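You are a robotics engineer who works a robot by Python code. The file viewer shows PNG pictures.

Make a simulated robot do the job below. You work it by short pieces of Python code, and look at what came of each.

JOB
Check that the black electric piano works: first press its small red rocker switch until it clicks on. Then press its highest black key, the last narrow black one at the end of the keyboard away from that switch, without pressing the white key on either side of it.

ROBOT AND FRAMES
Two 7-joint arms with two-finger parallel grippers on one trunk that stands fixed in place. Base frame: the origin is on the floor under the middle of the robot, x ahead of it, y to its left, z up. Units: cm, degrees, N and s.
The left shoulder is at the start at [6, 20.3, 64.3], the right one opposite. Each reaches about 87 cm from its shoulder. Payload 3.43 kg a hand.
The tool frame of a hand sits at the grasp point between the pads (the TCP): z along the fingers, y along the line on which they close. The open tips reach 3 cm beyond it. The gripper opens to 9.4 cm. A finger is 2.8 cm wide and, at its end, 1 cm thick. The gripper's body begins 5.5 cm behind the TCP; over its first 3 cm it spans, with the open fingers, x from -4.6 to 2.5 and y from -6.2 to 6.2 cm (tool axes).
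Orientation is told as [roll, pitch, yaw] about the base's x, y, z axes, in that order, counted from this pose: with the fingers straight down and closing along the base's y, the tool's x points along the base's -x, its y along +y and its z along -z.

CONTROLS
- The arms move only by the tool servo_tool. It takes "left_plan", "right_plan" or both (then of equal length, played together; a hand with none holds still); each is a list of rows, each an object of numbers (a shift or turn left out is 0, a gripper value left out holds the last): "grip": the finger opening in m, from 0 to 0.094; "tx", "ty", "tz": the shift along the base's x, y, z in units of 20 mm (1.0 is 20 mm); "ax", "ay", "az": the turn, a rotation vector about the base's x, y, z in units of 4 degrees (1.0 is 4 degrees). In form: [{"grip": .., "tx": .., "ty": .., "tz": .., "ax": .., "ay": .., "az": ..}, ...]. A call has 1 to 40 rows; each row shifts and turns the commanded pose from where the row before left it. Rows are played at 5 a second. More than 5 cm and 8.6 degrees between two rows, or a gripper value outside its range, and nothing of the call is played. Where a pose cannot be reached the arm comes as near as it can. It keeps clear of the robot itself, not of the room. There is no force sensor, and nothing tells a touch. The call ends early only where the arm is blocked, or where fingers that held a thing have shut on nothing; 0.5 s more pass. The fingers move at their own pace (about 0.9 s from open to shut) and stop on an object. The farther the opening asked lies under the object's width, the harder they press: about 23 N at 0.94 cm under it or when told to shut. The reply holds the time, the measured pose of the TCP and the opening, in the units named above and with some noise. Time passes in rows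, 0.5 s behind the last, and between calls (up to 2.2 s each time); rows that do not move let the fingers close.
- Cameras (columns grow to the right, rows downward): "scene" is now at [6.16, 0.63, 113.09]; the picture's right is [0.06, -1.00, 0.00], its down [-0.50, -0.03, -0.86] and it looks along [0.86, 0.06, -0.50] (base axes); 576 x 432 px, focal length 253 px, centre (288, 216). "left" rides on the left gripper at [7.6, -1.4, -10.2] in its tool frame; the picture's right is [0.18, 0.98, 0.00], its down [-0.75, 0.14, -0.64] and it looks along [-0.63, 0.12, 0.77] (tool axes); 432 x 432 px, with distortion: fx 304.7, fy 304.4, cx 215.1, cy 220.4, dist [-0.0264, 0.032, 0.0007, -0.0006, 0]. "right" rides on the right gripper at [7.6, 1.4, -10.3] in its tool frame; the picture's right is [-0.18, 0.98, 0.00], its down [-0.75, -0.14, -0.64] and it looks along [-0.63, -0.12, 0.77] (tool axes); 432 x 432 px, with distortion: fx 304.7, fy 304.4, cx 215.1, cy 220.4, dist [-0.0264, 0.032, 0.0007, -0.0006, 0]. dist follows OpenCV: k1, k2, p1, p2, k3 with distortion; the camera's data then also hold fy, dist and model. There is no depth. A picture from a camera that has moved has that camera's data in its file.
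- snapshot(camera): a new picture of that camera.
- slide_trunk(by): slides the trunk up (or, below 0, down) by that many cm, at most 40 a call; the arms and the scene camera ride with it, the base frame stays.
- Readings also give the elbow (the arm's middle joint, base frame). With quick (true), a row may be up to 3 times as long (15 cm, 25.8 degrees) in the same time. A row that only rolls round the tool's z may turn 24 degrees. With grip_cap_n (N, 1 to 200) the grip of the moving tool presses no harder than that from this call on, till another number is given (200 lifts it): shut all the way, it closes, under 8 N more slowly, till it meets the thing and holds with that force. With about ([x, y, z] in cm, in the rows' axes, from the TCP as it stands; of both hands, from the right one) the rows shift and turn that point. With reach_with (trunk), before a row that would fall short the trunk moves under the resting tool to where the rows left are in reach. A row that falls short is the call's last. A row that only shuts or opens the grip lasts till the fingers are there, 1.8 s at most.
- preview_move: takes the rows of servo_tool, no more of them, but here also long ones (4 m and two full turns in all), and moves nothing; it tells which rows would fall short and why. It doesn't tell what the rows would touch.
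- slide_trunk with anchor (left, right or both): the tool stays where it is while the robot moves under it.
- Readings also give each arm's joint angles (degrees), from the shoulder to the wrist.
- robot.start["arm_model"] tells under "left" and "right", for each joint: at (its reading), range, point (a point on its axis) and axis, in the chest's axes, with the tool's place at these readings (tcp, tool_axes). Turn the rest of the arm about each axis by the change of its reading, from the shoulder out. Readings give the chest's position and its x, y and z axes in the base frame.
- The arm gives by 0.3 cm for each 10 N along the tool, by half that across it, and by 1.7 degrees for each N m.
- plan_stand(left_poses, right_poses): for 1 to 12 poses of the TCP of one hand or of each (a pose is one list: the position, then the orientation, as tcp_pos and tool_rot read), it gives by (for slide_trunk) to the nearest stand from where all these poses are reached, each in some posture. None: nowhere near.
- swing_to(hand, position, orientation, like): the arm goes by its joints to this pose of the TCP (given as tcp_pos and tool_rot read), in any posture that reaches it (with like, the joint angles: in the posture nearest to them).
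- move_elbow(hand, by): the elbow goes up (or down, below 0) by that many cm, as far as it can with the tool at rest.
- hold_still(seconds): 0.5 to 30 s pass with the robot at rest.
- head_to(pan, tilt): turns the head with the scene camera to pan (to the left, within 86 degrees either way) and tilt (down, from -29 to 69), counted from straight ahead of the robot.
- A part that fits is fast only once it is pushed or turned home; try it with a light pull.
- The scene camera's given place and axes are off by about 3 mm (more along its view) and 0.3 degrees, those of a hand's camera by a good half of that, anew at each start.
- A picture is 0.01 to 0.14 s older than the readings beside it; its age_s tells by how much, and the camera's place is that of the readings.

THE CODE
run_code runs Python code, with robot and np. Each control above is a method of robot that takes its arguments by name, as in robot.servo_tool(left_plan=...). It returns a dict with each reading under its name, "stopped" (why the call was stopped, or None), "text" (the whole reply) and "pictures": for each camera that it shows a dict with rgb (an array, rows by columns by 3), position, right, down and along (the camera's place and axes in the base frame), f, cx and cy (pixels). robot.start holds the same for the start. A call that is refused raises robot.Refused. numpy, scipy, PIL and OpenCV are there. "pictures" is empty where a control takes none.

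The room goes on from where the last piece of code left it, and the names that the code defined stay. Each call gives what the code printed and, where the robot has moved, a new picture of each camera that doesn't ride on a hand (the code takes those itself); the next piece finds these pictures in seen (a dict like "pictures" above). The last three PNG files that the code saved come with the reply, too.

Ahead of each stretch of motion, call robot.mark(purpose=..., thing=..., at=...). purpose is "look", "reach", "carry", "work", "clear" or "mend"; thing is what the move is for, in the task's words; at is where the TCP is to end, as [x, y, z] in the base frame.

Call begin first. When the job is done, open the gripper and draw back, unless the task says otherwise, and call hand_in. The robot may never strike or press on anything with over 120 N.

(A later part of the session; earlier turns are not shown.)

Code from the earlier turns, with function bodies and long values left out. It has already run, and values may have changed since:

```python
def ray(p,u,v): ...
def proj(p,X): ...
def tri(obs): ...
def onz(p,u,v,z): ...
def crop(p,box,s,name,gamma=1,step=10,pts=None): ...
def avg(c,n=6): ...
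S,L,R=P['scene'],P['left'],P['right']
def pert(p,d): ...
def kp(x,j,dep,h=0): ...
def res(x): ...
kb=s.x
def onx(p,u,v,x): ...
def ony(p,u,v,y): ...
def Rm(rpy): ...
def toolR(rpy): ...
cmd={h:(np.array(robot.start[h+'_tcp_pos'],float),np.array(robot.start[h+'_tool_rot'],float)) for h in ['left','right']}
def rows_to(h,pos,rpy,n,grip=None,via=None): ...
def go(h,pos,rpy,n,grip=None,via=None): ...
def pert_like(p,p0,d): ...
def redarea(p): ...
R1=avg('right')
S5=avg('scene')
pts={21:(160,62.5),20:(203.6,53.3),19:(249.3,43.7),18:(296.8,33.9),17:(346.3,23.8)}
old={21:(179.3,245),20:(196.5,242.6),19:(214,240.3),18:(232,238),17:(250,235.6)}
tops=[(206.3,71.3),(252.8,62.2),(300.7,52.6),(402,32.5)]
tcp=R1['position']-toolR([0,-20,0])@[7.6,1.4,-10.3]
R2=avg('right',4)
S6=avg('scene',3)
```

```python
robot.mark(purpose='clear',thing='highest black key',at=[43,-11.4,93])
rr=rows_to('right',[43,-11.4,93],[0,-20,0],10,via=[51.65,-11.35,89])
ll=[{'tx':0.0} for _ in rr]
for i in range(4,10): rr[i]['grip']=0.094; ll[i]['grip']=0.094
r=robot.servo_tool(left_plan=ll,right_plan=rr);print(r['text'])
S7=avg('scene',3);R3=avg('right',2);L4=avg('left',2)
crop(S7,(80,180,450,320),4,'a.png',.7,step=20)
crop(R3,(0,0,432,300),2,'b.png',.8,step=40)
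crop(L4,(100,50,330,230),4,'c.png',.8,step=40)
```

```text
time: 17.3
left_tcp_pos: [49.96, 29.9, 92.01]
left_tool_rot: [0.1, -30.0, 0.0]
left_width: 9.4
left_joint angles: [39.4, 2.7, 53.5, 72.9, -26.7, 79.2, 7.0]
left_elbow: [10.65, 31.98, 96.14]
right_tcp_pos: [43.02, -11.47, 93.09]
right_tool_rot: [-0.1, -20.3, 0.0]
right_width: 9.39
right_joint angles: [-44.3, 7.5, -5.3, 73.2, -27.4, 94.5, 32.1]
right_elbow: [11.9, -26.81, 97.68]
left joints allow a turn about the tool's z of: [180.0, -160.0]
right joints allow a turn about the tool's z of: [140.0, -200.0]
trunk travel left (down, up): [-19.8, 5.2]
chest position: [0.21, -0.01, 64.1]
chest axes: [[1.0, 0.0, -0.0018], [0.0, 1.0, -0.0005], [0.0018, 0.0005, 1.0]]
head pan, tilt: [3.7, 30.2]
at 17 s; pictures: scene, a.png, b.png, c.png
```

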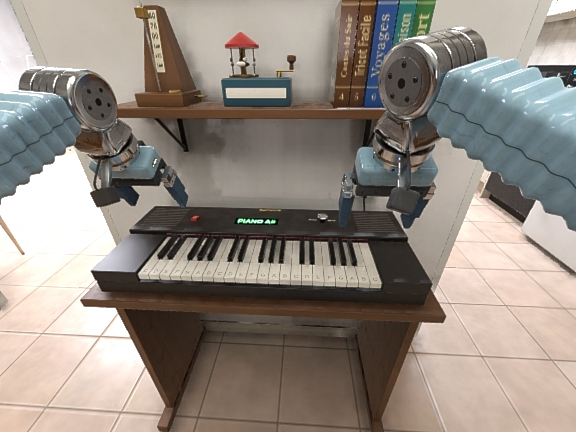

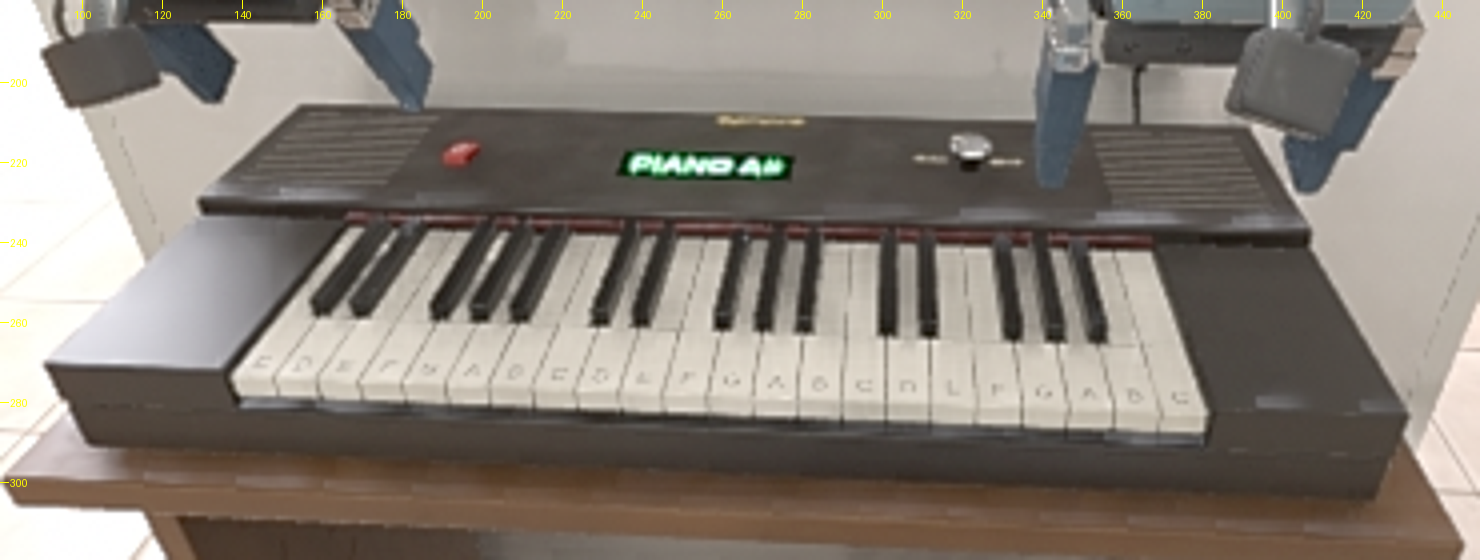

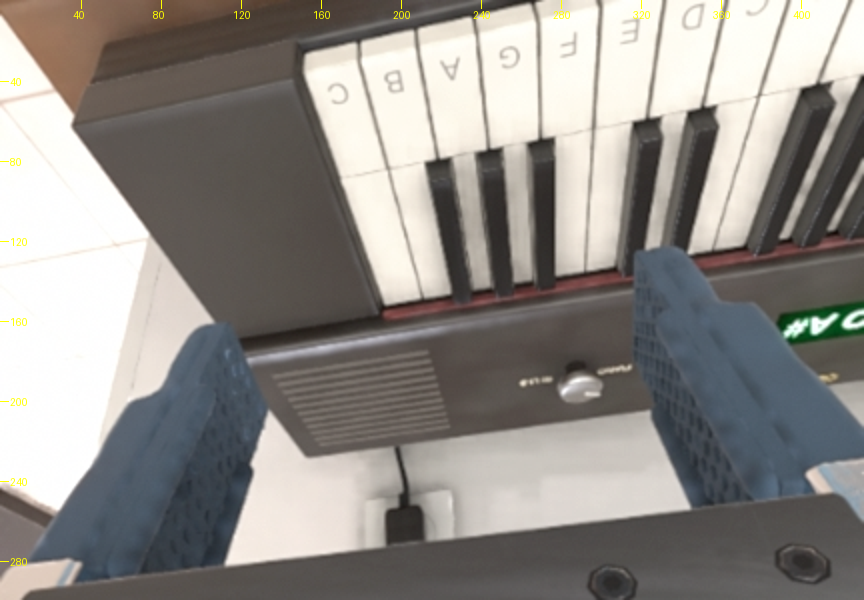

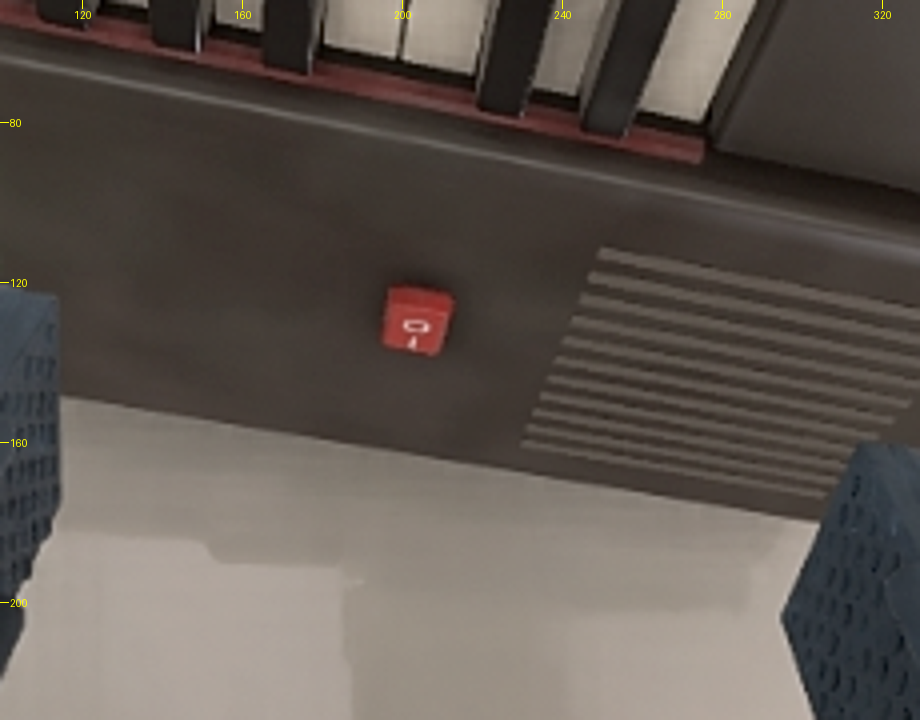

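Request:
hand_in()

```text
Handed in.
```

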